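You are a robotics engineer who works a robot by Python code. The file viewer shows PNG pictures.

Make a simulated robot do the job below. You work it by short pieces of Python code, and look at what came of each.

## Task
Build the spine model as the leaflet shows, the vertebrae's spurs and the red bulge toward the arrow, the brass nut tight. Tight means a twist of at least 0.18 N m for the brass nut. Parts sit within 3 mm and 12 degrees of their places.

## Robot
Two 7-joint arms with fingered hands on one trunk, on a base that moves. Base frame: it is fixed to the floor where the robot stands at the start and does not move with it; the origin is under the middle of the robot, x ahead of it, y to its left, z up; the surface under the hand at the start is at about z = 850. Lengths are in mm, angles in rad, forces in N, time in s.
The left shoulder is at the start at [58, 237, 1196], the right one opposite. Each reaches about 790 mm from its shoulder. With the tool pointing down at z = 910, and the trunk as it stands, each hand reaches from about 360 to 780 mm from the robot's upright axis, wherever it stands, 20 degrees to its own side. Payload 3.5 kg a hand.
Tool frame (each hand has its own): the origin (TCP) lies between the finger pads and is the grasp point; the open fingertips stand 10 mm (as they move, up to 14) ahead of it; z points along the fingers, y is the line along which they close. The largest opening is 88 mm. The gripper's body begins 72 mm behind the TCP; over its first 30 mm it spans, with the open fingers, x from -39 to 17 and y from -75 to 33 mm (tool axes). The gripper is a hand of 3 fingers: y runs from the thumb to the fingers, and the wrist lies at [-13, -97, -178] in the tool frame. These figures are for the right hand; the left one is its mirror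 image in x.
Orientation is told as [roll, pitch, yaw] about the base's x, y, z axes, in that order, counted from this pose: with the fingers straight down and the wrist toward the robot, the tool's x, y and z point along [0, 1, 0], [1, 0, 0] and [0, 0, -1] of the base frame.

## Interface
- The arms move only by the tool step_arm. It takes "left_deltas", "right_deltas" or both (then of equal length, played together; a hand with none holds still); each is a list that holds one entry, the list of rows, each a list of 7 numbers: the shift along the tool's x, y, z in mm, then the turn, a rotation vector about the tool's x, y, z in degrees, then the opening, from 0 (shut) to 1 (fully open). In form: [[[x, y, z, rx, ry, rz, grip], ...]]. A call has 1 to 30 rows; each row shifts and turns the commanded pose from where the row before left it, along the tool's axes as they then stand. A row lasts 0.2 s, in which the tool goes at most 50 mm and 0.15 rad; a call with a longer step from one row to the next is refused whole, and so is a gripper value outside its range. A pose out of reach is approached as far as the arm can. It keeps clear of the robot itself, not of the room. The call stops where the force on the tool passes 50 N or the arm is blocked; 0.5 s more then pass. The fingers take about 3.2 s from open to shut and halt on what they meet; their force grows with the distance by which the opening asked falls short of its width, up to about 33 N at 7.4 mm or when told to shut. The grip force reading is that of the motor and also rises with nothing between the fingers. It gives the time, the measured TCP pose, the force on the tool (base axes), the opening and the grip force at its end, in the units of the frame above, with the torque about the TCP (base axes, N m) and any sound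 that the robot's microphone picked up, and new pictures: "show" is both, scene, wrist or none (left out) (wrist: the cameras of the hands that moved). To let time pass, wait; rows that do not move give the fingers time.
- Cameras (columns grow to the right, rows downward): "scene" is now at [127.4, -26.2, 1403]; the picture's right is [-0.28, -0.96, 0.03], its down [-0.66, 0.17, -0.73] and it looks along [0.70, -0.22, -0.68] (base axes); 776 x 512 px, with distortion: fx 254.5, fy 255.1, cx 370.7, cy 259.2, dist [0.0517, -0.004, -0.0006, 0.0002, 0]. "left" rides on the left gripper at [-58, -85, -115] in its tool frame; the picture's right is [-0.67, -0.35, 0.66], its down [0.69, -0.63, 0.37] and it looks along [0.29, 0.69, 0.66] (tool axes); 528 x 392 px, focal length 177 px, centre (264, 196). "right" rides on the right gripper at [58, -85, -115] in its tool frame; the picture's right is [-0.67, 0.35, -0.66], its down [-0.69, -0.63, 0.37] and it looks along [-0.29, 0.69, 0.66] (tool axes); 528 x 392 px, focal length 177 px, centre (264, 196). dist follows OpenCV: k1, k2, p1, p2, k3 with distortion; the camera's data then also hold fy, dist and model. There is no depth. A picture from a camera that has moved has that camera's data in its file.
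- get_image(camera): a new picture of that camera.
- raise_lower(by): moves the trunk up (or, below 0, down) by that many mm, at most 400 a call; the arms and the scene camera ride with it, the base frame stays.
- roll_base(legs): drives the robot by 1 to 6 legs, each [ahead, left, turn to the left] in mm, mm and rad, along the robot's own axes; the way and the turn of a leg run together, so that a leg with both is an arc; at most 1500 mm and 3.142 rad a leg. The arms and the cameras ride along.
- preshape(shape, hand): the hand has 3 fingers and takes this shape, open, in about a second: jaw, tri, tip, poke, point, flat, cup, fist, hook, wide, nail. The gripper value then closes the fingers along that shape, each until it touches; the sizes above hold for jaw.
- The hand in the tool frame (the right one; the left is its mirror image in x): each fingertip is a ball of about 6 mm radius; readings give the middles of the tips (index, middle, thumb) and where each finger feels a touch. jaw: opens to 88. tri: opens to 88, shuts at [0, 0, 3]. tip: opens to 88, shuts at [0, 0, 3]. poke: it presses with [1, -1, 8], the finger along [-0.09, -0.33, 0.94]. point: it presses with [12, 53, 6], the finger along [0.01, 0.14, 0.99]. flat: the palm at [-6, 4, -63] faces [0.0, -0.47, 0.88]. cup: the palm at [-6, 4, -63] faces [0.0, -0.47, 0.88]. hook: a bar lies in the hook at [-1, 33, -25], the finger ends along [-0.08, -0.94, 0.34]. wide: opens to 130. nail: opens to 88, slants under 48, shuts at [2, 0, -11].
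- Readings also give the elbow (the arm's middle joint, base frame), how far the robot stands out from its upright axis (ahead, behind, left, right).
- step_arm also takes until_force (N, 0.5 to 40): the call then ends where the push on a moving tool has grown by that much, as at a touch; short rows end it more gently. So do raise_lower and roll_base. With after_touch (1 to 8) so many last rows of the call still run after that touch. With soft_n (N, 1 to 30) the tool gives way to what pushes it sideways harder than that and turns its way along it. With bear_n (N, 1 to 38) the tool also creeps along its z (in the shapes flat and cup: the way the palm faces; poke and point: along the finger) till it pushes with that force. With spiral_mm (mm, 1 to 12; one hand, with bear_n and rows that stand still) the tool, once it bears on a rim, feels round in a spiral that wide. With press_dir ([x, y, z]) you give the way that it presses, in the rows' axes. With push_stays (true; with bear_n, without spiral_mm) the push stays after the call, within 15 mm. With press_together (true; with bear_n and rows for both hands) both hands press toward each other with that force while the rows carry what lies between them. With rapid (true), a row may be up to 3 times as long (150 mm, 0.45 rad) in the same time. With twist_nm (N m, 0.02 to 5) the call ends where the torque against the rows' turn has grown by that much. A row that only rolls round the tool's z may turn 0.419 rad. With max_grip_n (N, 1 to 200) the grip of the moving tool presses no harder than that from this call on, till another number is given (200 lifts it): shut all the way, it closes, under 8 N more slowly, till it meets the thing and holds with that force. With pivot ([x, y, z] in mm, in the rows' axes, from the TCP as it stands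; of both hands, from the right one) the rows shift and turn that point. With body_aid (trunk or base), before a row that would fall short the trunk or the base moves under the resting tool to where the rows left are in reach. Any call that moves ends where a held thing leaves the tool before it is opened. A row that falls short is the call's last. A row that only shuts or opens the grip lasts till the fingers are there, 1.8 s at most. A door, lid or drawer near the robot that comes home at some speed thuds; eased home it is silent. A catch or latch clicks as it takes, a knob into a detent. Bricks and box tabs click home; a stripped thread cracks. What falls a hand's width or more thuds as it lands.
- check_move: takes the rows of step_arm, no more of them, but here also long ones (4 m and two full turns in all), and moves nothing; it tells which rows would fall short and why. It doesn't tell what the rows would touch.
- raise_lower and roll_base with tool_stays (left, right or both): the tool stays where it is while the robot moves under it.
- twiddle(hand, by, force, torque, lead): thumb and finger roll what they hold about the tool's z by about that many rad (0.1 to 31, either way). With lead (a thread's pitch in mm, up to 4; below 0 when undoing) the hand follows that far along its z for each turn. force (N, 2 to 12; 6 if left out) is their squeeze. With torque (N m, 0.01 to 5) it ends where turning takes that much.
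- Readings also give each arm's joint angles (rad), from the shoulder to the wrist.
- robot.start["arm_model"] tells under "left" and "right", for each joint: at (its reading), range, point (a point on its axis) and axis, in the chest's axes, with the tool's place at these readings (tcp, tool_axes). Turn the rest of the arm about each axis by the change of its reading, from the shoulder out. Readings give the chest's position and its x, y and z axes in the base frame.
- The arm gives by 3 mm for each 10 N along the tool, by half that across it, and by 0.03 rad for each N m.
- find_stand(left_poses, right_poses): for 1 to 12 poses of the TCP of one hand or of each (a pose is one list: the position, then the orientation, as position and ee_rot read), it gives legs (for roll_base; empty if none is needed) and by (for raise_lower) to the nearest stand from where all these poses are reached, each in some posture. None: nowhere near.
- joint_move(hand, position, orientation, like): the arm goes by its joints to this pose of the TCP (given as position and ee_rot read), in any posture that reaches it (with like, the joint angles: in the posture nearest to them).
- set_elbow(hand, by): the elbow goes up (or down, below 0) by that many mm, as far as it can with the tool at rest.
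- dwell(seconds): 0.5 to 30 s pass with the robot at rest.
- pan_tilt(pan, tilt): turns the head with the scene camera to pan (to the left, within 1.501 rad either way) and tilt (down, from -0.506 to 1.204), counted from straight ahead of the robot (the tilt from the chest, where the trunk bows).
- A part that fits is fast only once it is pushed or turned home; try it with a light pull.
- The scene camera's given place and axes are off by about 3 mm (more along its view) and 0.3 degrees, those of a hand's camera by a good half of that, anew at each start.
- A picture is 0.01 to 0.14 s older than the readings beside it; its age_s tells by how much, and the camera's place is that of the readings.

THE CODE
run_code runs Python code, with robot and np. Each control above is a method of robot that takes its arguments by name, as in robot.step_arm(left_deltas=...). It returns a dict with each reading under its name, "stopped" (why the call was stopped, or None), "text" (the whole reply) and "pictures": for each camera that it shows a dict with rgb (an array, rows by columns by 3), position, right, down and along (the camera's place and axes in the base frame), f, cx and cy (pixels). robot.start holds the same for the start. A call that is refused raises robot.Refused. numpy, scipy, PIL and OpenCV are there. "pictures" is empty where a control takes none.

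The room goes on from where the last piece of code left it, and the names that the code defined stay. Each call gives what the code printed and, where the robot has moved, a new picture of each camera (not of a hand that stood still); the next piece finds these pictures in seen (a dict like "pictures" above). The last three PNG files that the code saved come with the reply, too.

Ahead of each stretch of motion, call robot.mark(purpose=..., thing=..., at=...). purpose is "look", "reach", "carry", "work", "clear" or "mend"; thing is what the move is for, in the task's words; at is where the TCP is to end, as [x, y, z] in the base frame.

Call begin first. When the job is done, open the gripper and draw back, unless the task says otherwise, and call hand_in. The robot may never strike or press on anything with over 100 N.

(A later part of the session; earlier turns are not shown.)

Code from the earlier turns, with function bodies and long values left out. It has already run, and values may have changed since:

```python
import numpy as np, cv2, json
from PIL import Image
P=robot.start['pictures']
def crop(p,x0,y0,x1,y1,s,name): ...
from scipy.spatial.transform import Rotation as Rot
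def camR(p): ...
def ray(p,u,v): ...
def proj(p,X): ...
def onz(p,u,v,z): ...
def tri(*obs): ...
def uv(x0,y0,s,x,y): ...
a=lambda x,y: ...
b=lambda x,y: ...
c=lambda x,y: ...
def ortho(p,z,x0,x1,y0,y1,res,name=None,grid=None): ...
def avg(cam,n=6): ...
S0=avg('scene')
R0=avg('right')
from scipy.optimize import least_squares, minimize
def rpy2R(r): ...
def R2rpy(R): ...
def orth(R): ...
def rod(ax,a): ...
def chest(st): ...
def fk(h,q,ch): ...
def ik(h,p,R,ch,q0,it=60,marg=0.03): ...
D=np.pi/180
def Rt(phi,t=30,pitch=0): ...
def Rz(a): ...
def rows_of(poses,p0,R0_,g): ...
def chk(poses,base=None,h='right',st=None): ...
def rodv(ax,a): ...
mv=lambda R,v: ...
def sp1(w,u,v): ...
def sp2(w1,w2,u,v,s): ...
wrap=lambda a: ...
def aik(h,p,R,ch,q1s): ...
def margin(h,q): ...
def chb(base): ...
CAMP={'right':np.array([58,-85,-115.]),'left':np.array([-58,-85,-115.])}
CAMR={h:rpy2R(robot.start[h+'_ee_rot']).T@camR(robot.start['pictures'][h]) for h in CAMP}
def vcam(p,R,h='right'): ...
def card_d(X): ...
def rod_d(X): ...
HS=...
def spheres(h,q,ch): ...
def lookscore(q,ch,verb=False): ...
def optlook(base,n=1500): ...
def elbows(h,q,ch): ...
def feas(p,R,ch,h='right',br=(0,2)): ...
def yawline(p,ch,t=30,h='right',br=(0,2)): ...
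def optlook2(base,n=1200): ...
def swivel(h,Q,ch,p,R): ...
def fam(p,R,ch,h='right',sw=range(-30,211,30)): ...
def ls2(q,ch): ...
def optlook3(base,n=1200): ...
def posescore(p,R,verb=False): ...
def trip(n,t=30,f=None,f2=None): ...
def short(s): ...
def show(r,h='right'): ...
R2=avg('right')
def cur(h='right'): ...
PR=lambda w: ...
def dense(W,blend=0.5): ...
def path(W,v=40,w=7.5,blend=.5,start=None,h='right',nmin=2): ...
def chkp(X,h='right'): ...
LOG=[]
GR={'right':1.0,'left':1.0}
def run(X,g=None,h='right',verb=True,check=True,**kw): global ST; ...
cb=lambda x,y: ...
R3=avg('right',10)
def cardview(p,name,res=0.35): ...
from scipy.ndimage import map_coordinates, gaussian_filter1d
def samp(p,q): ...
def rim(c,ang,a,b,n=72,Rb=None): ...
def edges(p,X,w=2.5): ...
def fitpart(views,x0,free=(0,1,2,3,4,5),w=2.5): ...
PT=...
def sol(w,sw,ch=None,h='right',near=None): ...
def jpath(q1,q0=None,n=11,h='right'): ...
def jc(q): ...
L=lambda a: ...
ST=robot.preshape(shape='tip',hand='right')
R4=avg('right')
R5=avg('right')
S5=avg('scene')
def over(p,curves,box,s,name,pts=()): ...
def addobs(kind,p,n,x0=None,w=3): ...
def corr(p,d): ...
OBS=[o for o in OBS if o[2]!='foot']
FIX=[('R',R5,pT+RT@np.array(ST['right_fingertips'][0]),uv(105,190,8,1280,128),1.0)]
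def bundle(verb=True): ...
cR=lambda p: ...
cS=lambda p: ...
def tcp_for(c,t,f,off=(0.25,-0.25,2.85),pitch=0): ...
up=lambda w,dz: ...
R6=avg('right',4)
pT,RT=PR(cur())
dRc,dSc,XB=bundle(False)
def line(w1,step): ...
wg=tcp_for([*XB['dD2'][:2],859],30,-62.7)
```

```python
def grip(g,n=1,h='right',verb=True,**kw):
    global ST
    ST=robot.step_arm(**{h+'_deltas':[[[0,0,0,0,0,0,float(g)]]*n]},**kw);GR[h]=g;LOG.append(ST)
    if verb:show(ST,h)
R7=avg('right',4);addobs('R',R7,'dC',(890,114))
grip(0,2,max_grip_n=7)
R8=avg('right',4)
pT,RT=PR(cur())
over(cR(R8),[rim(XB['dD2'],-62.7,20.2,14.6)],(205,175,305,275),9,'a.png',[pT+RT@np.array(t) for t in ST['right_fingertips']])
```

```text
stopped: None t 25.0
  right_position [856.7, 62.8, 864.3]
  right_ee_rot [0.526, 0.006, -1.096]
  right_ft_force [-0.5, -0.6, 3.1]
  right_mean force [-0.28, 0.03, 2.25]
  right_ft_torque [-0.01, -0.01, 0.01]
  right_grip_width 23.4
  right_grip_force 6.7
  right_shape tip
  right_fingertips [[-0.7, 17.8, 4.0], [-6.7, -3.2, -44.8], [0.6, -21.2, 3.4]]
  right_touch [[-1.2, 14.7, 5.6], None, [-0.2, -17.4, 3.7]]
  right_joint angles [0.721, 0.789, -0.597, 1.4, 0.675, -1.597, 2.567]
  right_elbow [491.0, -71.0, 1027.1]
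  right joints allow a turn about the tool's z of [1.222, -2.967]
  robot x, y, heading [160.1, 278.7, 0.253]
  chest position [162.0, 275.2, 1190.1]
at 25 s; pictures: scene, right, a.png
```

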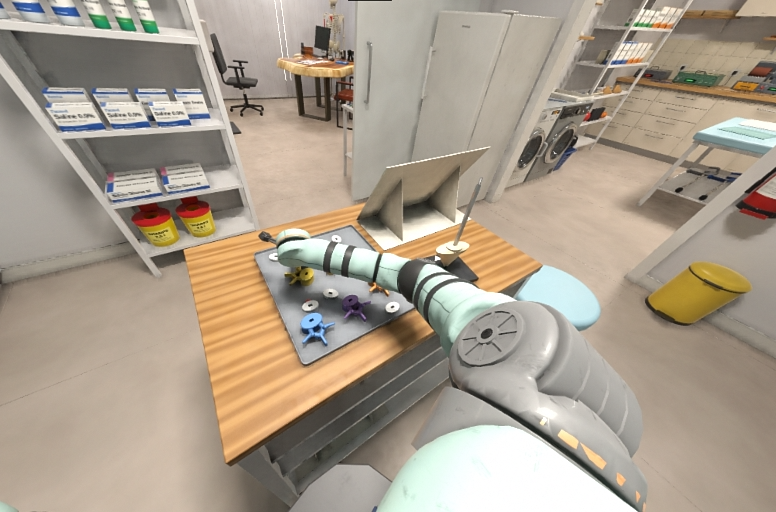

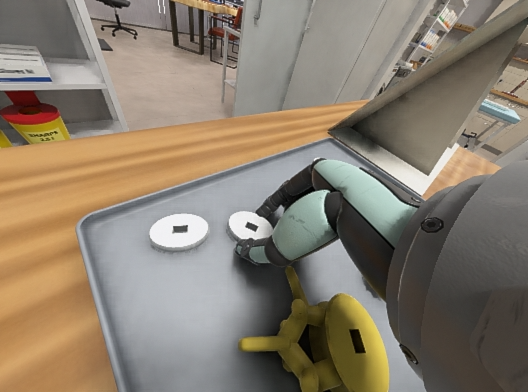

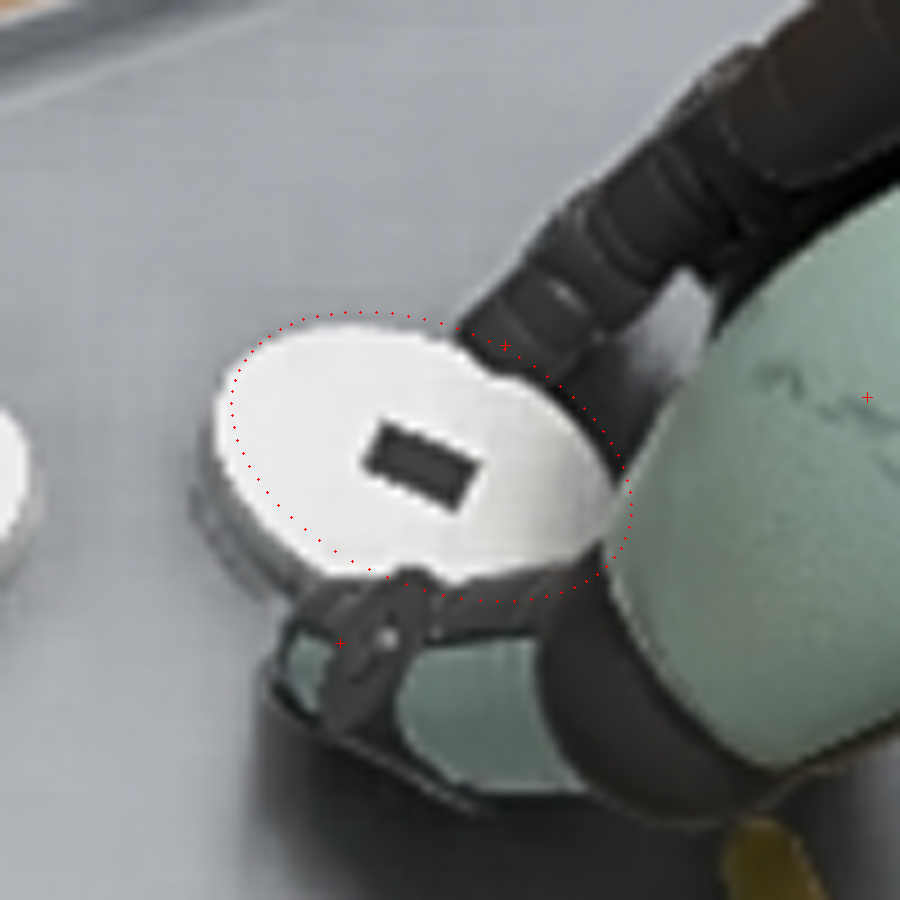

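```python
def slotpts(A=5.0,B=3.15):
    P_=[];N_=[]
    for s in(-1,1):
        for y in np.linspace(-A+1.3,A-1.3,7):P_.append([s*B,y,0]);N_.append([0,1,0])
        for x in np.linspace(-B+1.3,B-1.3,4):P_.append([x,s*A,0]);N_.append([1,0,0])
    return np.array(P_),np.array(N_,float)
def model(a,b,n=90):
    t=np.linspace(0,2*np.pi,n,endpoint=False);P_=np.stack([b*np.cos(t),a*np.sin(t),0*t],1);T_=np.stack([-b*np.sin(t),a*np.cos(t),0*t],1)/a
    sp,sn=slotpts();return np.vstack([P_,sp]),np.vstack([T_,sn])
def edges2(p,X,T,w,thr=5):
    q=proj(p,X);tg=proj(p,X+.1*T)-q;n=np.stack([tg[:,1],-tg[:,0]],1);n/=np.linalg.norm(n,axis=1)[:,None]
    s=np.arange(-w-1,w+1.01,.05);im=p.get('rgbf',p['rgb']).astype(np.float32);I=0
    for o in(-.7,0,.7):
        Q=(q[:,None]+s[None,:,None]*n[:,None]+o*np.stack([-n[:,1],n[:,0]],1)[:,None]).astype(np.float32)
        I=I+cv2.remap(im,Q[...,0],Q[...,1],cv2.INTER_CUBIC)/3
    g=np.linalg.norm(gaussian_filter1d(I,8,axis=1,order=1),axis=2)*20
    k=(g*np.exp(-.5*(s/w*1.5)**2))[:,20:-20].argmax(1)+20
    for i in range(len(k)):
        while k[i]<len(s)-1 and g[i,k[i]+1]>g[i,k[i]]:k[i]+=1
        while k[i]>0 and g[i,k[i]-1]>g[i,k[i]]:k[i]-=1
    H,Wd=im.shape[:2]
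    return q+s[k][:,None]*n,n,(g[np.arange(len(k)),k]>thr)&(abs(s[k])<w)&(q[:,0]>3)&(q[:,0]<Wd-4)&(q[:,1]>3)&(q[:,1]<H-4)
def fit6(p,c0,Rp,ab,sig=(5,5,.01,.01,.01,10),masks=(),w=3,thr=5):
    # pose of a part's top face; sig: prior spread of shift (base axes, mm) and turn (part axes, deg)
    M,T=model(*ab);x=np.zeros(6);sig=np.array(sig,float)
    pose=lambda x:(np.array(c0)+x[:3],Rp@Rot.from_rotvec(x[3:]*D).as_matrix())
    for ww in(w,w,2,1.5,1.2):
        c_,R_=pose(x);e,n,okk=edges2(p,c_+M@R_.T,T@R_.T,ww,thr);q=proj(p,c_+M@R_.T)
        for m in masks:okk&=np.array([cv2.pointPolygonTest(np.array(m,np.float32),(float(u),float(v)),False)<0 for u,v in q])
        def f(y):
            c_,R_=pose(y);r=(((proj(p,c_+M@R_.T)-e)*n).sum(1))[okk]/.25
            return np.r_[np.sign(r)*np.sqrt(np.log1p((r/ww)**2))*ww,y/sig]
        r=least_squares(f,x);x=r.x
    c_,R_=pose(x);return c_,R_,(round(float(np.median(abs(r.fun[:-6]))*.25),2),int(okk.sum())),(c_+M@R_.T)[okk]
eul=lambda R:Rot.from_matrix(R).as_euler('xyz')/D
MD_=[[(237,237),(272,232),(272,226),(290,226),(290,270),(230,270)],[(253,210),(262,200),(270,210),(265,220),(257,218)]]
DAB=(20.2,14.6)
c_,R_,e,U=fit6(cR(R8),XB['dD2']+[0,2,0],Rz(-62*D),DAB,masks=MD_);print(c_,eul(R_),e)
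c2,R2_,e,U=fit6(cR(R8),c_,R_,DAB,sig=(5,5,3,10,10,10),masks=MD_);print(c2,eul(R2_),e)
HC,HR=RT.T@(c_-pT),RT.T@R_;print(HC)
def clear(X):
    m=[1e9,1e9,1e9]
    for x in X:
        p,R=PR(x);Y=p+HS[:,:3]@R.T;m=np.minimum(m,[(card_d(Y)-HS[:,3]).min(),(rod_d(Y)-HS[:,3]).min(),(Y[2:,2]-HS[2:,3]).min()])
    return m
c0=cur()
X=path([up(c0,110),[720,-80,1170,30,0,-35],[640,-285,1192,30,0,-12]],v=35)
print(len(X),clear(X),chkp(np.vstack([X,[[586,-303,1175,30,0,-12],[586,-303,1070,30,0,-12],[586,-303,965,30,0,-12]]])))
over(cR(R8),[U],(205,175,305,275),9,'a.png')
```

```text
[858.34  66.54 864.26] [  0.    -0.   -61.83] (0.09, 68)
[858.14  66.71 864.61] [  0.59   0.02 -61.43] (0.09, 69)
[ 2.71 -2.57  1.64]
19 [ 67.9   24.46 885.18] every row is in reach
at 25 s; pictures: scene, a.png
```

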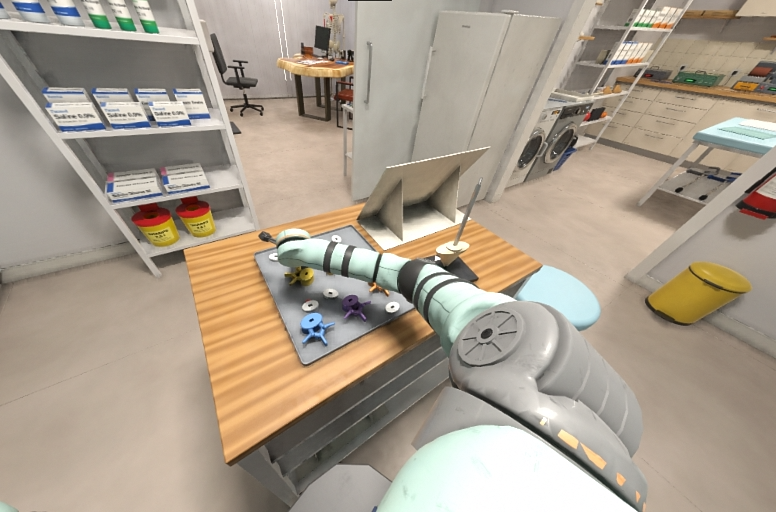

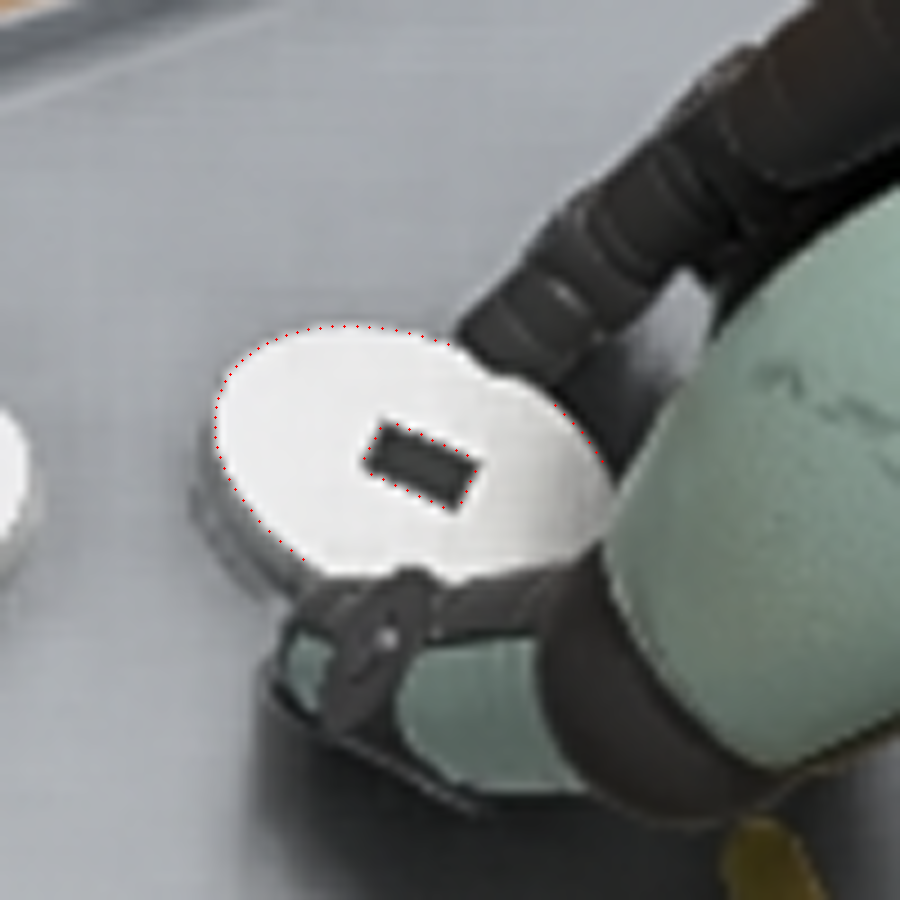

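```python
robot.mark(purpose='carry',thing='first plain disc',at=[586,-303,966])
run(X)
R9=avg('right');S9=avg('scene')
pT,RT=PR(cur())
c_,R_,e,U=fit6(cR(R9),pT+RT@HC,RT@HR,DAB,sig=(1,1,.5,10,3,5),masks=MD_);print(c_,eul(R_),e,RT.T@(c_-pT))
over(cR(R9),[U],(200,190,350,380),6,'a.png',[XB['tip']])
```

```text
stopped: None t 29.6
  right_position [638.7, -281.6, 1192.5]
  right_ee_rot [0.515, -0.005, -0.213]
  right_ft_force [-0.5, -0.3, -1.0]
  right_ft_torque [0.02, -0.01, -0.01]
  right_grip_width 22.1
  right_grip_force 2.8
  right_shape tip
  right_fingertips [[-0.7, 17.8, 4.0], [-6.2, -3.2, -46.8], [1.7, -20.8, 2.9]]
  right_touch [[0.6, 16.3, 4.1], None, [1.0, -16.8, 2.8]]
  right_joint angles [0.035, 1.37, 1.079, 1.248, 2.213, -2.183, 0.949]
  right_elbow [343.5, -231.6, 1149.3]
  right joints allow a turn about the tool's z of [1.745, -0.873]
  robot x, y, heading [160.1, 278.7, 0.253]
  chest position [161.4, 275.3, 1189.4]
[ 636.74 -277.61 1192.93] [ 4.   -2.97 -1.73] (0.16, 66) [ 3.25 -2.76  1.33]
at 30 s; pictures: scene, right, a.png
```

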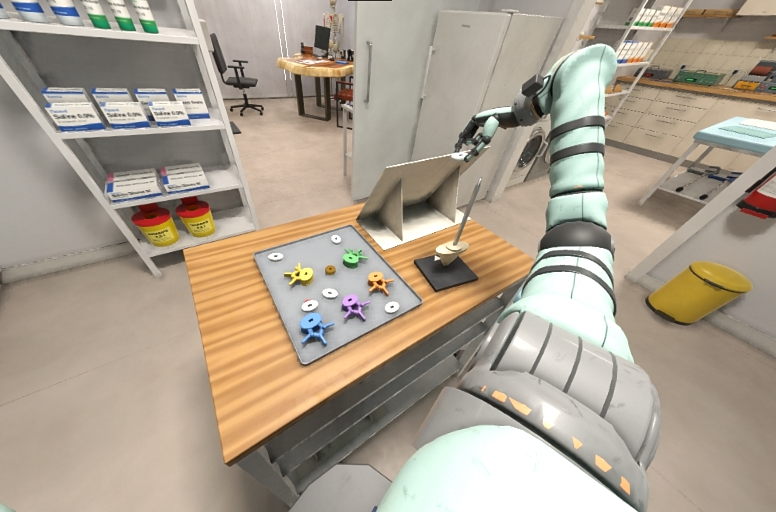

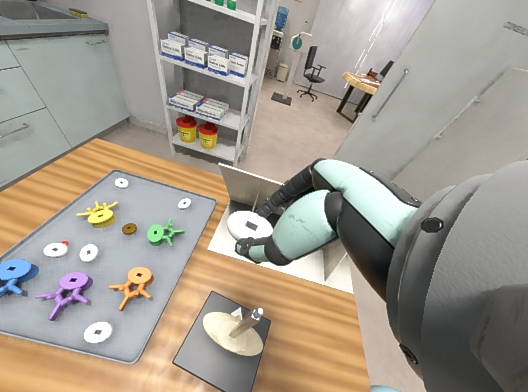

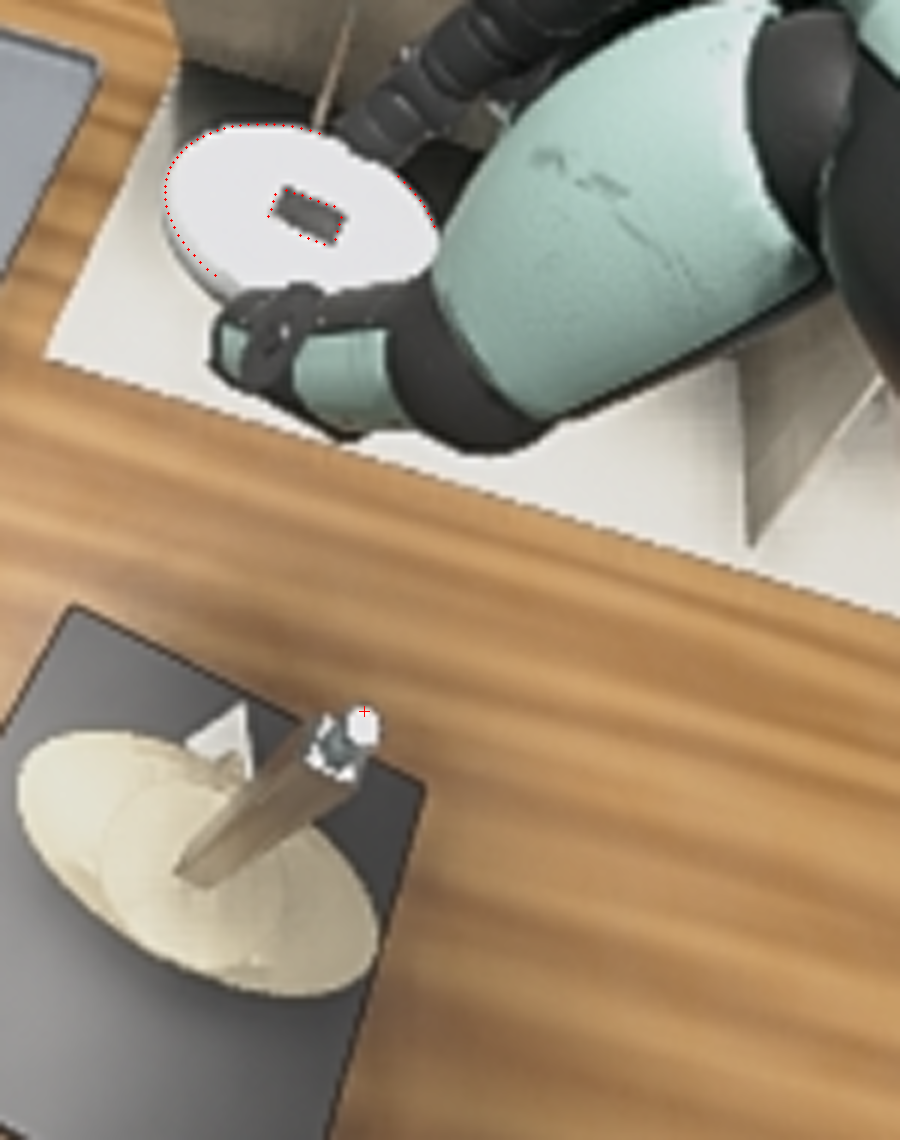

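```python
crop(R9,236,296,276,336,24,'a.png')
crop(S9,440,130,500,200,14,'b.png')
crop(R9,220,200,280,255,16,'c.png')
```

```text
at 30 s; pictures: a.png, b.png, c.png
```

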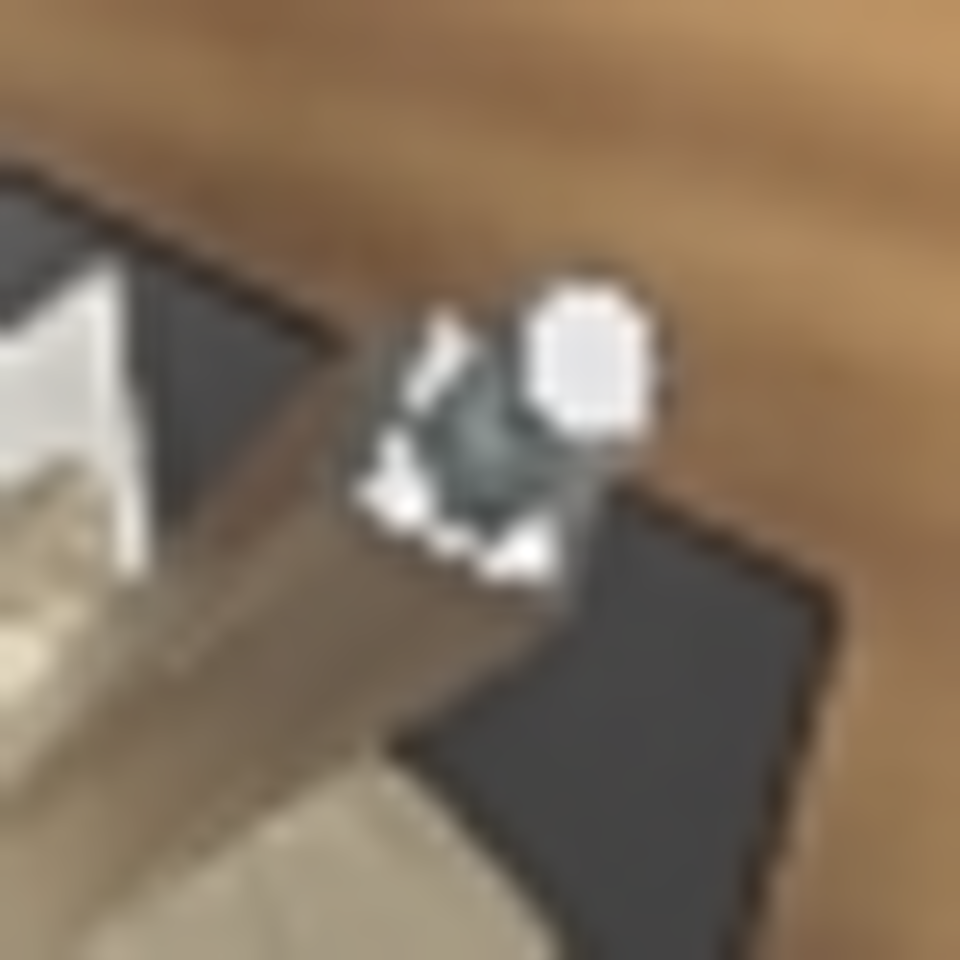

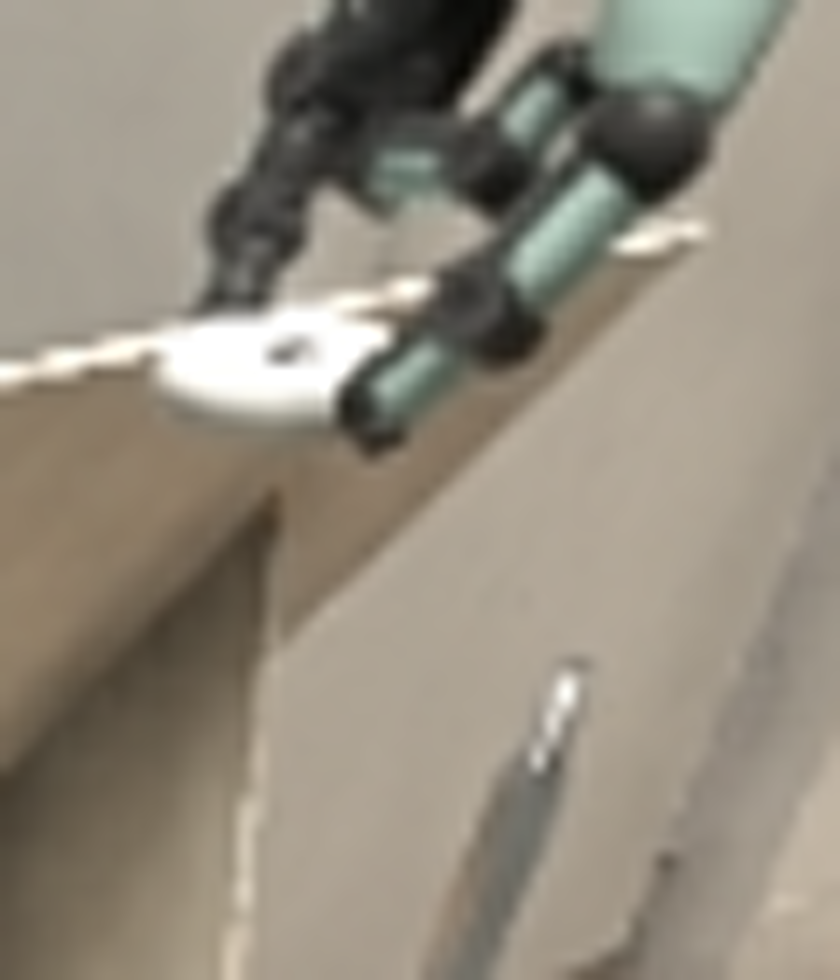

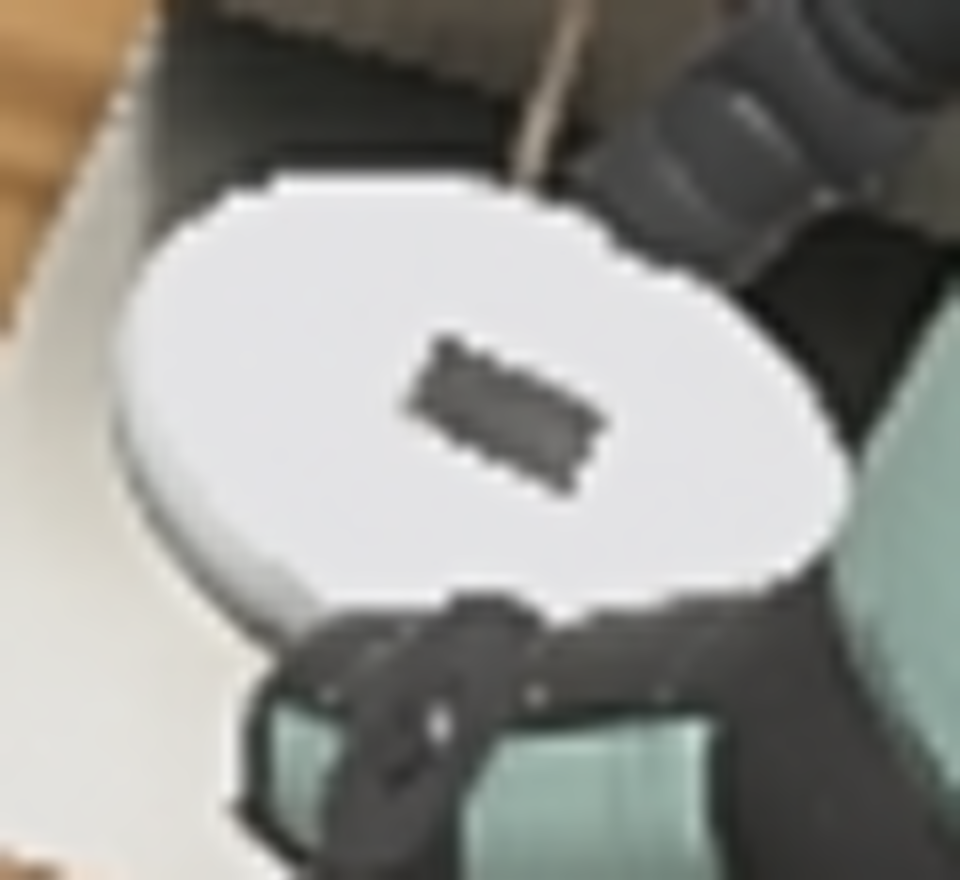

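```python
def addobs2(kind,p,n):
    pc=cR(p) if kind=='R' else cS(p);ab=list(DAB) if n[0]=='d' else PT[n][4:]
    x,e=fitpart([pc],list(XB[n])+[PT[n][3]]+ab,(0,1,2),w=2.5)
    if e<.2:OBS.append((kind,p,n,proj(pc,x[:3])[0]))
for n in['dA','dB','dR','dC','dE','green','yellow','orange','purple']:addobs2('R',R9,n)
OBS=[o for o in OBS if o[2]!='tip']
OBS+=[('R',R9,'tip',uv(236,296,24,588,360)),('S',S9,'tip',uv(440,130,14,572,668)),('S',S0,'tip',b(550,234)[1:]),('R',R0,'tip',uv(120,80,5,731,443))]
dRc,dSc,XB=bundle()
C=np.array([onz(cR(R9),*uv(236,296,24,*c_),1141) for c_ in[(450,305),(355,500),(550,590)]]);print(C,np.linalg.norm(np.diff(C,axis=0),axis=1))
print('slot',tri((cR(R9),251.1,225.3),(cS(S9),*uv(440,130,14,290,352))))
C=np.array([onz(cR(R9),*q,863) for q in[(212,290.5),(270.5,321.5),(172.5,362)]]);print(C,np.arctan2(*(C[1]-C[0])[1::-1])/D+90,np.arctan2(*(C[0]-C[2])[1::-1])/D)
x,e=fitpart([cR(R9)],[585,-303,955,-12,55,25],(0,1,3,4,5),w=4);print(x,e)
x,e=fitpart([cR(R9),cR(R3),cR(R0),cS(S0)],x,w=3);print(x,e)
x2,e=fitpart([cR(R9),cR(R3),cR(R0),cS(S0)],[585,-303,959,-12,25,18],w=2);print(x2,e)
ims=[]
for p in(cR(R9),cR(R3),cR(R0),cS(S0)):
    u,v=proj(p,x[:3])[0].astype(int);ims.append(over(p,[rim(x[:3],*x[3:]),rim(x2[:3],*x2[3:])],(u-35,v-35,u+35,v+35),7,None,[x2[:3]]))
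Image.fromarray(np.hstack(ims)).save('a.png')
```

```text
[-0.42  3.31  1.77 -0.33 -0.09  0.13] [0.38 0.43 0.42 0.04 0.04 0.03] [ 2.11  0.05  9.66 -0.15  0.13  0.03] rms px 0.16361615219962083
blue [618.07 122.33 877.41] [0.37 0.41 0.64]
dA [557.27 -74.37 861.4 ] [0.27 0.24 0.43]
dB [680.05  41.38 861.41] [0.33 0.27 0.43]
dC [887.78 113.9  861.45] [0.3  0.3  0.43]
dD [896.13  23.65 861.44] [0.38 0.31 0.43]
dD2 [859.82  63.8  861.43] [0.3  0.35 0.44]
dE [875.03 -82.65 861.42] [0.64 0.46 0.44]
dR [670.44 103.02 861.4 ] [0.35 0.31 0.43]
green [754.95 -66.81 877.55] [0.31 0.27 0.48]
orange [656.58 -89.45 877.44] [0.26 0.27 0.51]
purple [621.84  14.94 877.4 ] [0.32 0.32 0.54]
tip [ 586.09 -303.45 1153.  ] [0.33 0.32 0.56]
yellow [761.38  71.62 877.31] [0.43 0.3  0.52]
[('R', 'dC', array([ 0.7, -0. ])), ('R', 'dD2', array([-0.6, -0.1]))] [[ 1.76 -2.06]]
[[ 589.25 -300.4  1141.  ]
 [ 582.8  -298.16 1141.  ]
 [ 581.5  -305.54 1141.  ]] [6.82 7.49]
slot (array([ 638.7 , -278.05, 1188.94]), [0.3, 0.3])
[[ 662.06 -245.16  863.  ]
 [ 629.79 -387.45  863.  ]
 [ 538.77 -218.2   863.  ]] -12.77758205812431 -12.33130503942415
[ 585.17 -302.59  955.    -13.02   54.54   24.81] 0.24310127432145412
[ 589.43 -303.45  943.53  -12.44   55.1    22.31] 0.11076623760627
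[ 585.27 -302.53  955.76  -11.41   25.43   19.11] 0.21871496535997187
at 30 s; pictures: a.png
```

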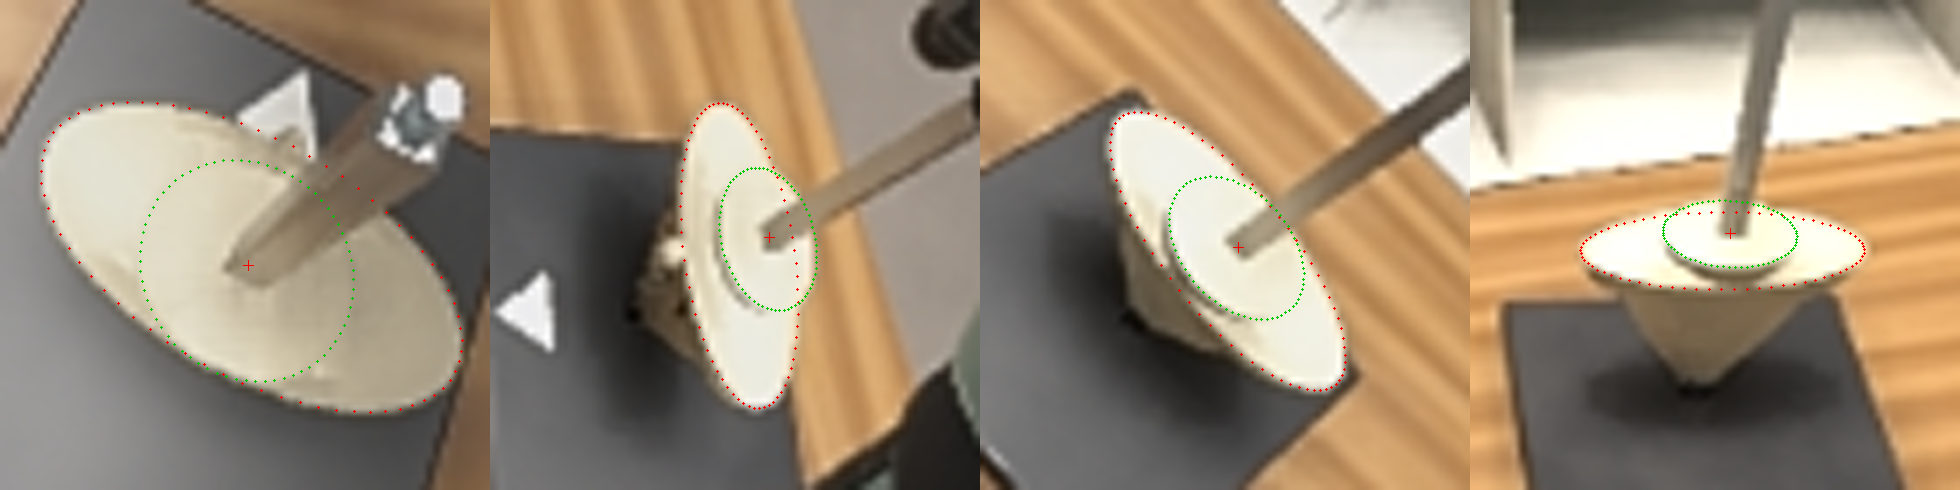

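```python
def toolpt(p,t):  # a tool-frame point, in the base frame of picture p
    Rtool=camR(p)@CAMR['right'].T;return np.array(p['position'])+Rtool@(np.array(t)-CAMP['right'])
for st,p in[(LOG[-1],R9),(LOG[-2],R8),(LOG[-3],R7),(LOG[-4],R6),(LOG[-5],R5),(LOG[0],R3)]:
    Rr=rpy2R(st['right_ee_rot']);print(Rr.T@(p['position']-st['right_position']),Rot.from_matrix(CAMR['right'].T@Rr.T@camR(p)).as_rotvec()/D)
```

```text
[  57.89  -85.08 -115.84] [-0.1  -0.11 -0.07]
[  58.09  -85.3  -115.2 ] [ 0.02 -0.03 -0.14]
[  58.09  -85.42 -115.11] [ 0.05 -0.03 -0.15]
[  57.02  -84.32 -116.68] [-0.09 -0.05  0.02]
[  58.52  -85.22 -115.03] [-0.15 -0.19 -0.09]
[  57.99  -82.29 -113.48] [-0.03 -0.14 -0.02]
at 30 s; pictures: none, as the robot has not moved
```

```python
def avg(cam,n=5):
    ps=[]
    for i in range(40):
        q=robot.get_image(camera=cam)['pictures'][cam]
        if ps and (np.linalg.norm(q['position']-ps[0]['position'])>.15 or np.linalg.norm(q['along']-ps[0]['along'])>6e-4):ps=[]
        ps.append(q)
        if len(ps)>n:break
    ps=ps[1:] or ps
    p=dict(ps[-1]);p['rgbf']=np.mean([np.asarray(q['rgb'],float) for q in ps],0);p['rgb']=np.clip(p['rgbf']+.5,0,255).astype(np.uint8);p['n']=i
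    return p
R9b=avg('right');S9b=avg('scene');print(R9b['n'],R9b['position']-R9['position'],Rot.from_matrix(camR(R9).T@camR(R9b)).as_rotvec()/D,S9b['position']-S9['position'])
print(R0['position']-P['right']['position'],abs(R9b['rgbf']-R9['rgbf']).mean())
crop(R9b,236,296,276,336,24,'a.png')
crop(S9b,440,130,500,200,14,'b.png')
```

```text
5 [0. 0. 0.] [0. 0. 0.] [0. 0. 0.]
[0. 0. 0.] 3.413729074331753
at 30 s; pictures: a.png, b.png
```

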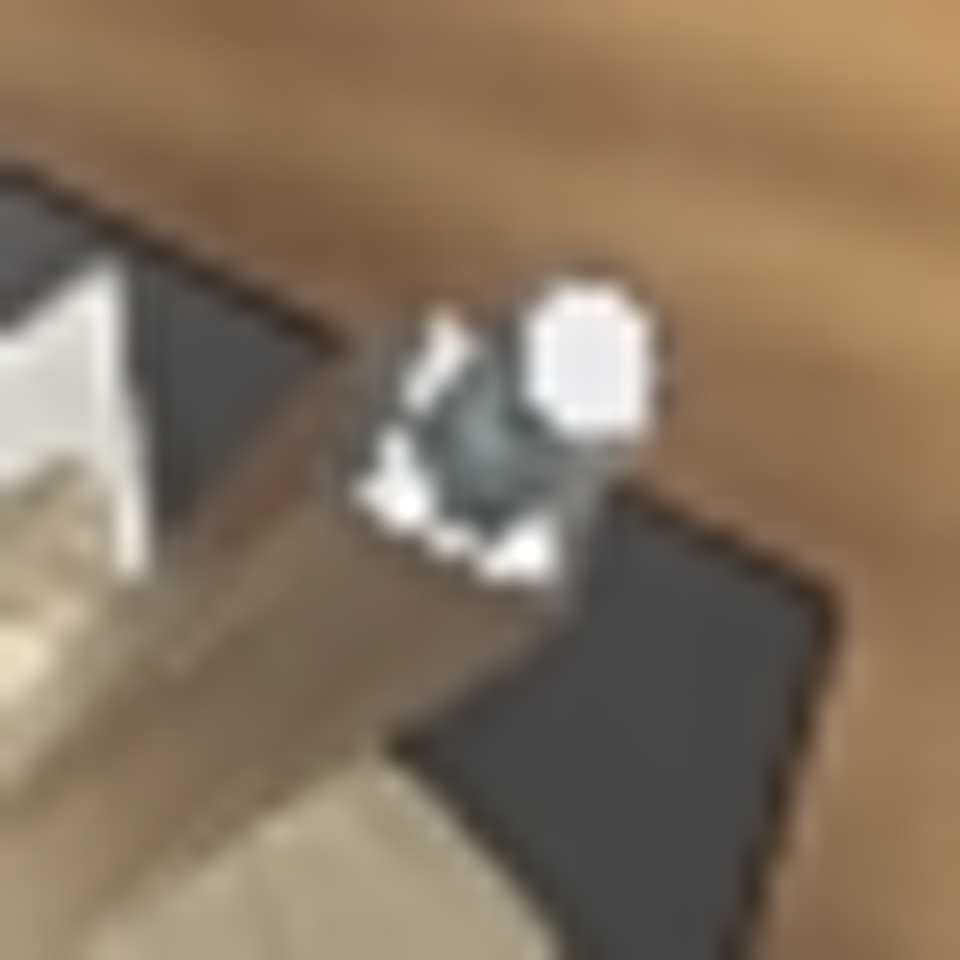

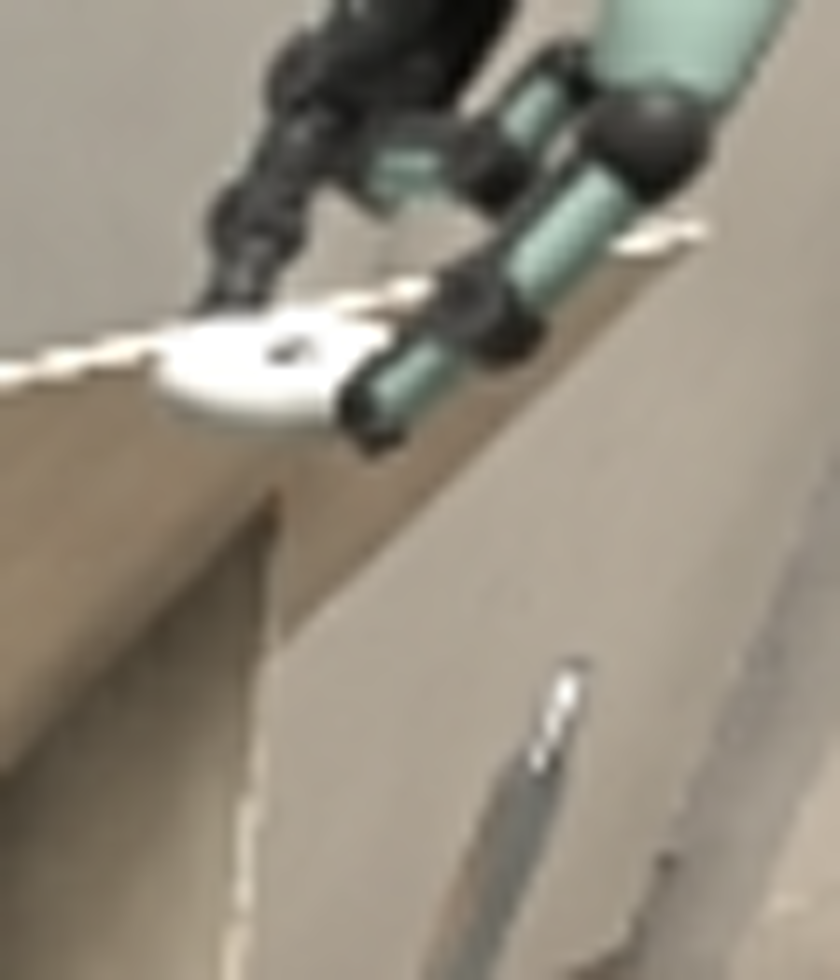

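```python
CAMP['right']=np.array([57.9,-85.5,-115.3]);CAMR['right']=CAMR['right']@Rot.from_rotvec(np.array([.02,-.02,-.08])*D).as_matrix()
def toolof(p,h='right'):
    R=camR(p)@CAMR[h].T;return np.array(p['position'])-R@CAMP[h],R
def sync(p=None,h='right'):
    p=p or robot.get_image(camera=h)['pictures'][h];pt,R=toolof(p,h)
    ST[h+'_position']=list(pt);ST[h+'_ee_rot']=list(R2rpy(R));return pt,R
def bundle(verb=True):
    names=sorted({o[2] for o in OBS});X0=np.array([XB[n] if n in XB else [585,-300,1000] for n in names],float);nn=3*len(names)
    di=[i for i,n in enumerate(names) if n[0]=='d'];vi=[i for i,n in enumerate(names) if n in('blue','green','yellow','orange','purple')]
    V=[]
    for o in OBS:
        if not any(o[1] is v[1] for v in V):V.append((o[0],o[1],[names.index(q[2]) for q in OBS if q[1] is o[1]],np.array([q[3] for q in OBS if q[1] is o[1]])))
    def f(x):
        X=x[12:12+nn].reshape(-1,3);dv=x[12+nn:].reshape(-1,6);r=[x[:3]/1.8,x[3:6]/.2,x[6:9]/[3,3,7],x[9:12]/.3]
        for (k,p,ii,u),d in zip(V,dv):
            sg=np.array([.6 if names[i]=='tip' and p is not R9 else .2 for i in ii])[:,None]
            r.append(((proj(corr(p,(x[:6] if k=='R' else x[6:12])+d),X[ii])-u)/sg).ravel())
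        for k,p,Xw,u,sg in FIX:r.append((proj(corr(p,x[:6] if k=='R' else x[6:12]),Xw)[0]-u)/sg)
        r+=[(X[di,2]-X[di,2].mean())/.1,(X[vi,2]-X[vi,2].mean())/.3,[(X[di,2].mean()-862.4)/.7],(dv/[.3,.3,.3,.06,.06,.06]).ravel()]
        return np.concatenate(r)
    r=least_squares(f,np.r_[dRc,dSc,X0.ravel(),np.zeros(6*len(V))],loss='soft_l1',f_scale=2)
    if verb:
        sd=np.sqrt(np.diag(np.linalg.inv(r.jac.T@r.jac)))
        print(r.x[:6],sd[:6],r.x[6:12],'cost',r.cost)
        for n,X,s_ in zip(names,r.x[12:12+nn].reshape(-1,3),sd[12:12+nn].reshape(-1,3)):print(n,X,s_)
        print(r.x[12+nn:].reshape(-1,6))
    return r.x[:6],r.x[6:12],dict(zip(names,r.x[12:12+nn].reshape(-1,3)))
pt5,Rt5=toolof(R5);FIX=[('R',R5,pt5+Rt5@np.array([0,28.2,3.]),uv(105,190,8,1280,128),1.5)]
dRc,dSc,XB=bundle()
pT,RT=sync(R9b)
s_,e=tri((cR(R9),251.1,225.3),(cS(S9),*uv(440,130,14,290,352)));print('slot',s_,e,RT.T@(s_-pT),s_-pT)
for z in(-3,-2,-1):
    C=np.array([onz(cR(R9),*q,pT[2]+z) for q in[(247.0,220.0),(257.8,225.8),(255.2,230.7),(244.4,224.8)]]);e=np.roll(C,-1,0)-C
    print(z,RT.T@(C.mean(0)-pT),np.linalg.norm(e,axis=1),np.arctan2(e[:,1],e[:,0])/D)
for p,n in[(R5,'dD2'),(R5,'dC'),(R6,'dC')]:print(n,fitpart([cR(p)],list(XB[n])+PT[n][3:],(0,1,3,4,5)))
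```

```text
[-0.45  2.49 -0.2  -0.28  0.03  0.07] [0.52 0.59 0.73 0.07 0.07 0.06] [ 2.79 -0.37  9.21 -0.12  0.08  0.02] cost 16.77509834643445
blue [617.74 122.48 878.81] [0.51 0.48 0.65]
dA [557.27 -74.11 862.56] [0.37 0.35 0.55]
dB [680.07  41.59 862.56] [0.42 0.38 0.55]
dC [887.81 114.32 862.58] [0.48 0.47 0.56]
dD [896.45  24.11 862.57] [0.53 0.47 0.55]
dD2 [859.58  63.82 862.56] [0.43 0.46 0.56]
dE [875.62 -82.27 862.56] [0.64 0.51 0.56]
dR [670.37 103.22 862.54] [0.46 0.41 0.55]
green [754.93 -66.5  878.82] [0.4  0.38 0.6 ]
orange [656.44 -89.31 878.91] [0.36 0.37 0.62]
purple [621.63  15.05 878.8 ] [0.41 0.41 0.62]
tip [ 585.81 -303.08 1154.31] [0.56 0.51 1.11]
yellow [761.33  71.85 878.7 ] [0.49 0.42 0.61]
[[ 0.03  0.13  0.03 -0.04  0.02 -0.03]
 [ 0.03  0.03 -0.07 -0.02  0.   -0.01]
 [-0.01  0.01  0.03 -0.   -0.02  0.01]
 [-0.01 -0.03  0.01  0.   -0.01 -0.01]
 [ 0.04 -0.   -0.02  0.01  0.03  0.01]
 [ 0.04 -0.01  0.02 -0.    0.03  0.  ]
 [-0.05 -0.03 -0.02  0.   -0.02  0.01]
 [ 0.34 -0.11  0.12  0.01  0.04 -0.  ]
 [-0.    0.03 -0.   -0.02 -0.   -0.01]
 [-0.21  0.13 -0.   -0.01 -0.03 -0.01]
 [-0.06  0.13 -0.05 -0.01 -0.01 -0.  ]
 [-0.11 -0.17 -0.03  0.04 -0.05  0.05]
 [ 0.01 -0.01 -0.01  0.    0.   -0.  ]]
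slot [ 638.79 -278.02 1189.87] [0.3, 0.3] [ 1.81 -0.75  4.33] [ 0.06  3.78 -2.87]
-3 [ 1.9  -0.36  4.52] [10.89  5.7  10.66  5.67] [-105.63  166.48   74.13  -11.17]
-2 [ 2.32 -1.02  3.61] [10.81  5.66 10.58  5.63] [-105.63  166.48   74.13  -11.17]
-1 [ 2.74 -1.69  2.7 ] [10.72  5.61 10.49  5.58] [-105.63  166.48   74.13  -11.17]
dD2 (array([859.72,  64.35, 862.56, -62.74,  20.25,  14.68]), np.float64(0.09957874335374166))
dC (array([887.81, 114.83, 862.58, -28.41,  20.27,  14.6 ]), np.float64(0.10203013577218731))
dC (array([888.01, 114.02, 862.58, -28.51,  20.5 ,  14.84]), np.float64(0.10778827463788343))
at 30 s; pictures: none, as the robot has not moved
```

```python
HC=np.array([2.2,-.9,3.8]);TIP=XB['tip'].copy();ROD=TIP[:2].copy();PSI=-12.5
w=tcp_for(TIP+[0,0,13],29,PSI,HC)
run(path([up(w,18),w],v=20,w=4),verb=False)
R10=avg('right');S10=avg('scene');pT,RT=sync(R10);print(cur()-w,pT+RT@HC-TIP)
def both(Rp,Sp,pts,name='a.png',z=None):
    u,v=proj(cS(Sp),pts[0])[0].astype(int)
    Image.fromarray(np.hstack([over(cR(Rp),[],(210,185,300,275),10,None,pts),over(cS(Sp),[],(u-30,v-30,u+30,v+30),15,None,pts)])).save(name)
both(R10,S10,[pT+RT@HC,TIP,TIP-[0,0,14]])
```

```text
[ 0.26 -0.1   0.36  0.24 -0.08  0.15] [ 0.26 -0.09 13.37]
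at 31 s; pictures: scene, right, a.png
```

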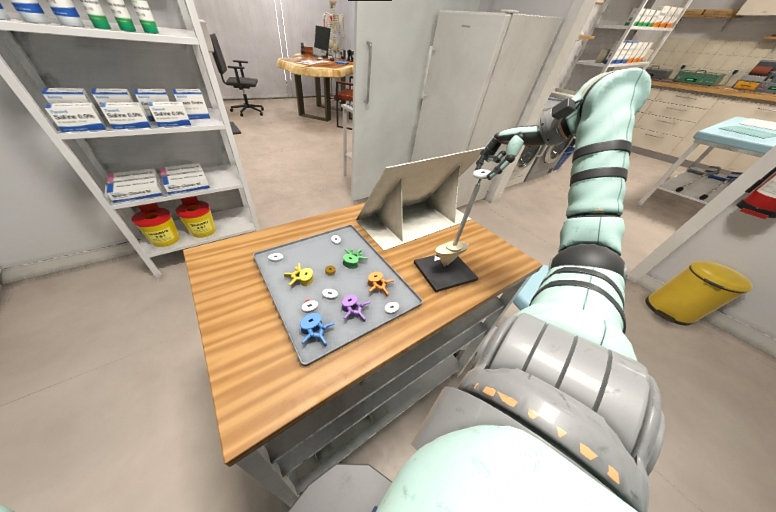

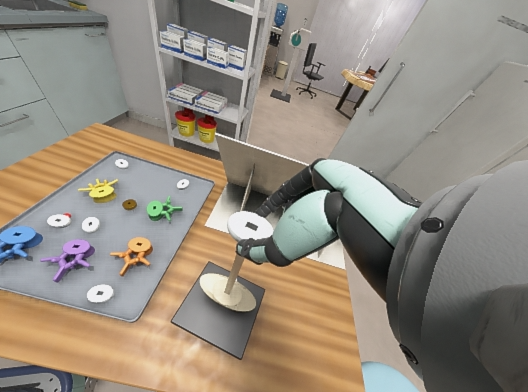

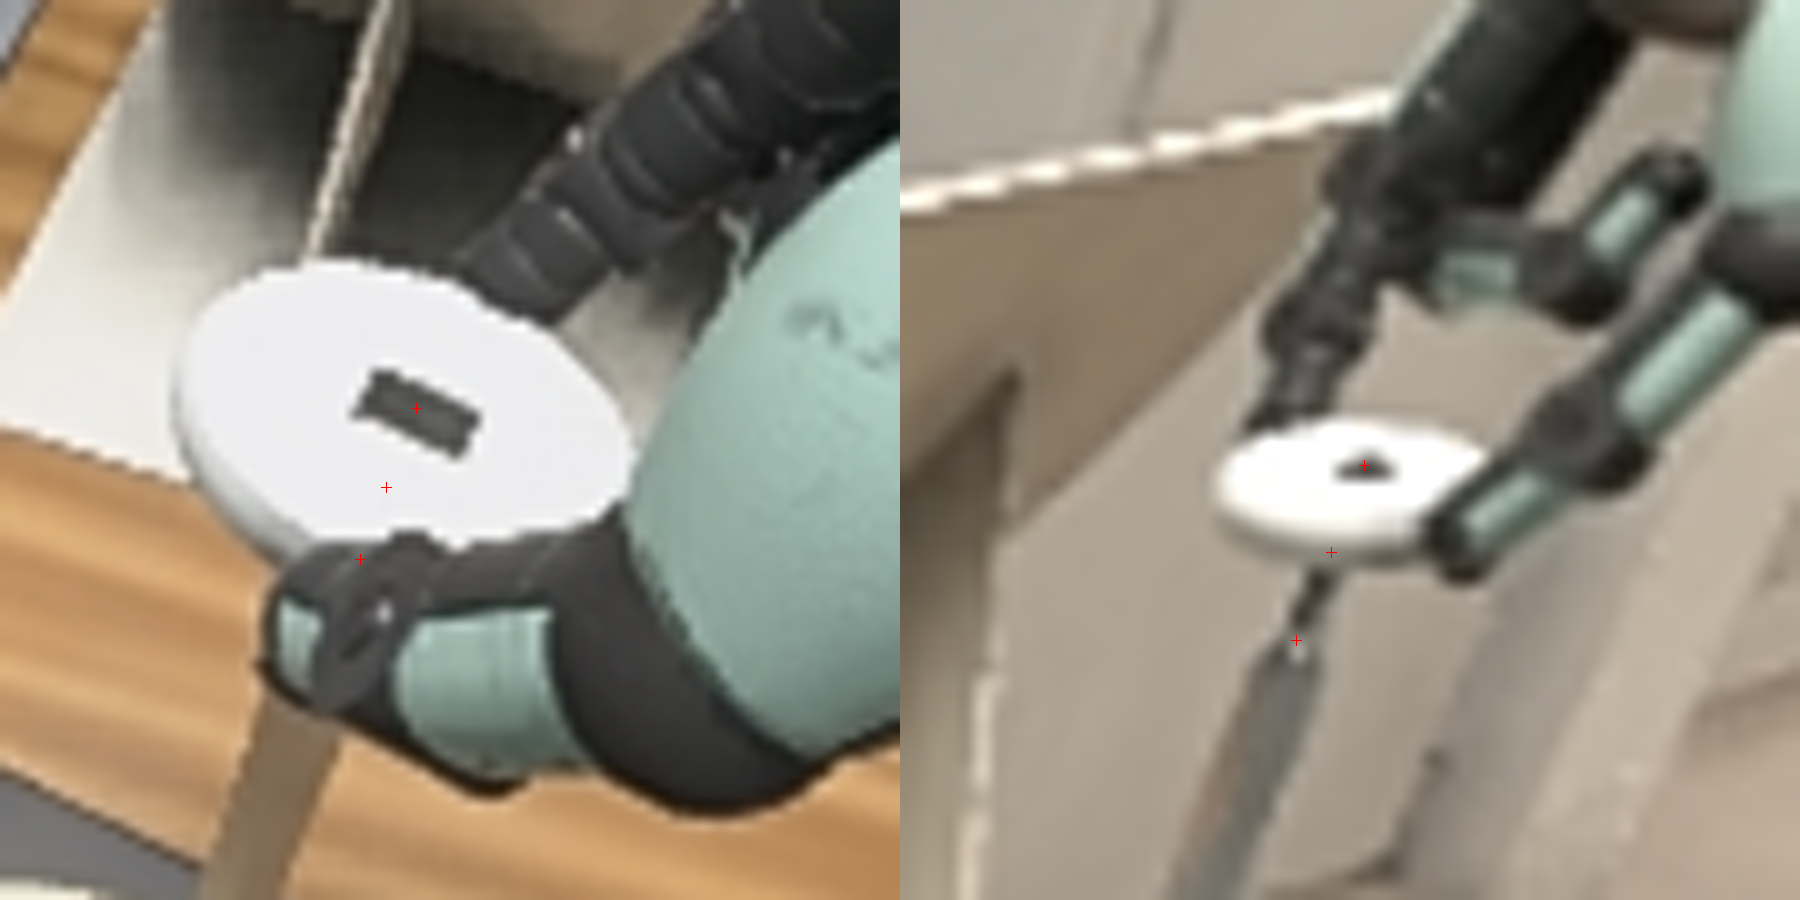

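```python
def brief(h='right'):
    print(ST['stopped'],'| t',ST['time_s'],cur(h),'F',ST[h+'_ft_force'],ST.get(h+'_mean force'),'T',ST[h+'_ft_torque'],'w',ST[h+'_grip_width'],'gf',ST[h+'_grip_force'],'touch',ST.get(h+'_touch'),'q',ST[h+'_joint angles'],{k:v for k,v in ST.items() if not k.startswith(('left_','right_','right joints','left joints','stopped')) and k not in robot.start})
w=tcp_for(TIP+[0,0,-4],29,PSI,HC)
run(line(w,1.7),until_force=2.0,verb=False);brief()
R11=avg('right');S11=avg('scene');pT,RT=sync(R11);print(pT+RT@HC-TIP)
both(R11,S11,[pT+RT@HC,TIP,TIP-[0,0,14]])
```

```text
stopped in row 5 (right hand): the force on the tool changed by as much as was asked; the commanded pose now lies on the row's line, as far along as the tool got | t 32.9 [ 586.8  -306.2  1165.     29.05   -0.11  -12.32] F [0.2, 0.2, 0.1] None T [0.01, 0.02, -0.02] w 23.3 gf 3.8 touch [[-0.2, 14.3, 3.7], None, [0.6, -17.2, 3.4]] q [-0.103, 1.257, 1.274, 1.318, 2.271, -2.309, 0.953] {}
[ 2.   -0.34  8.53]
at 33 s; pictures: scene, right, a.png
```

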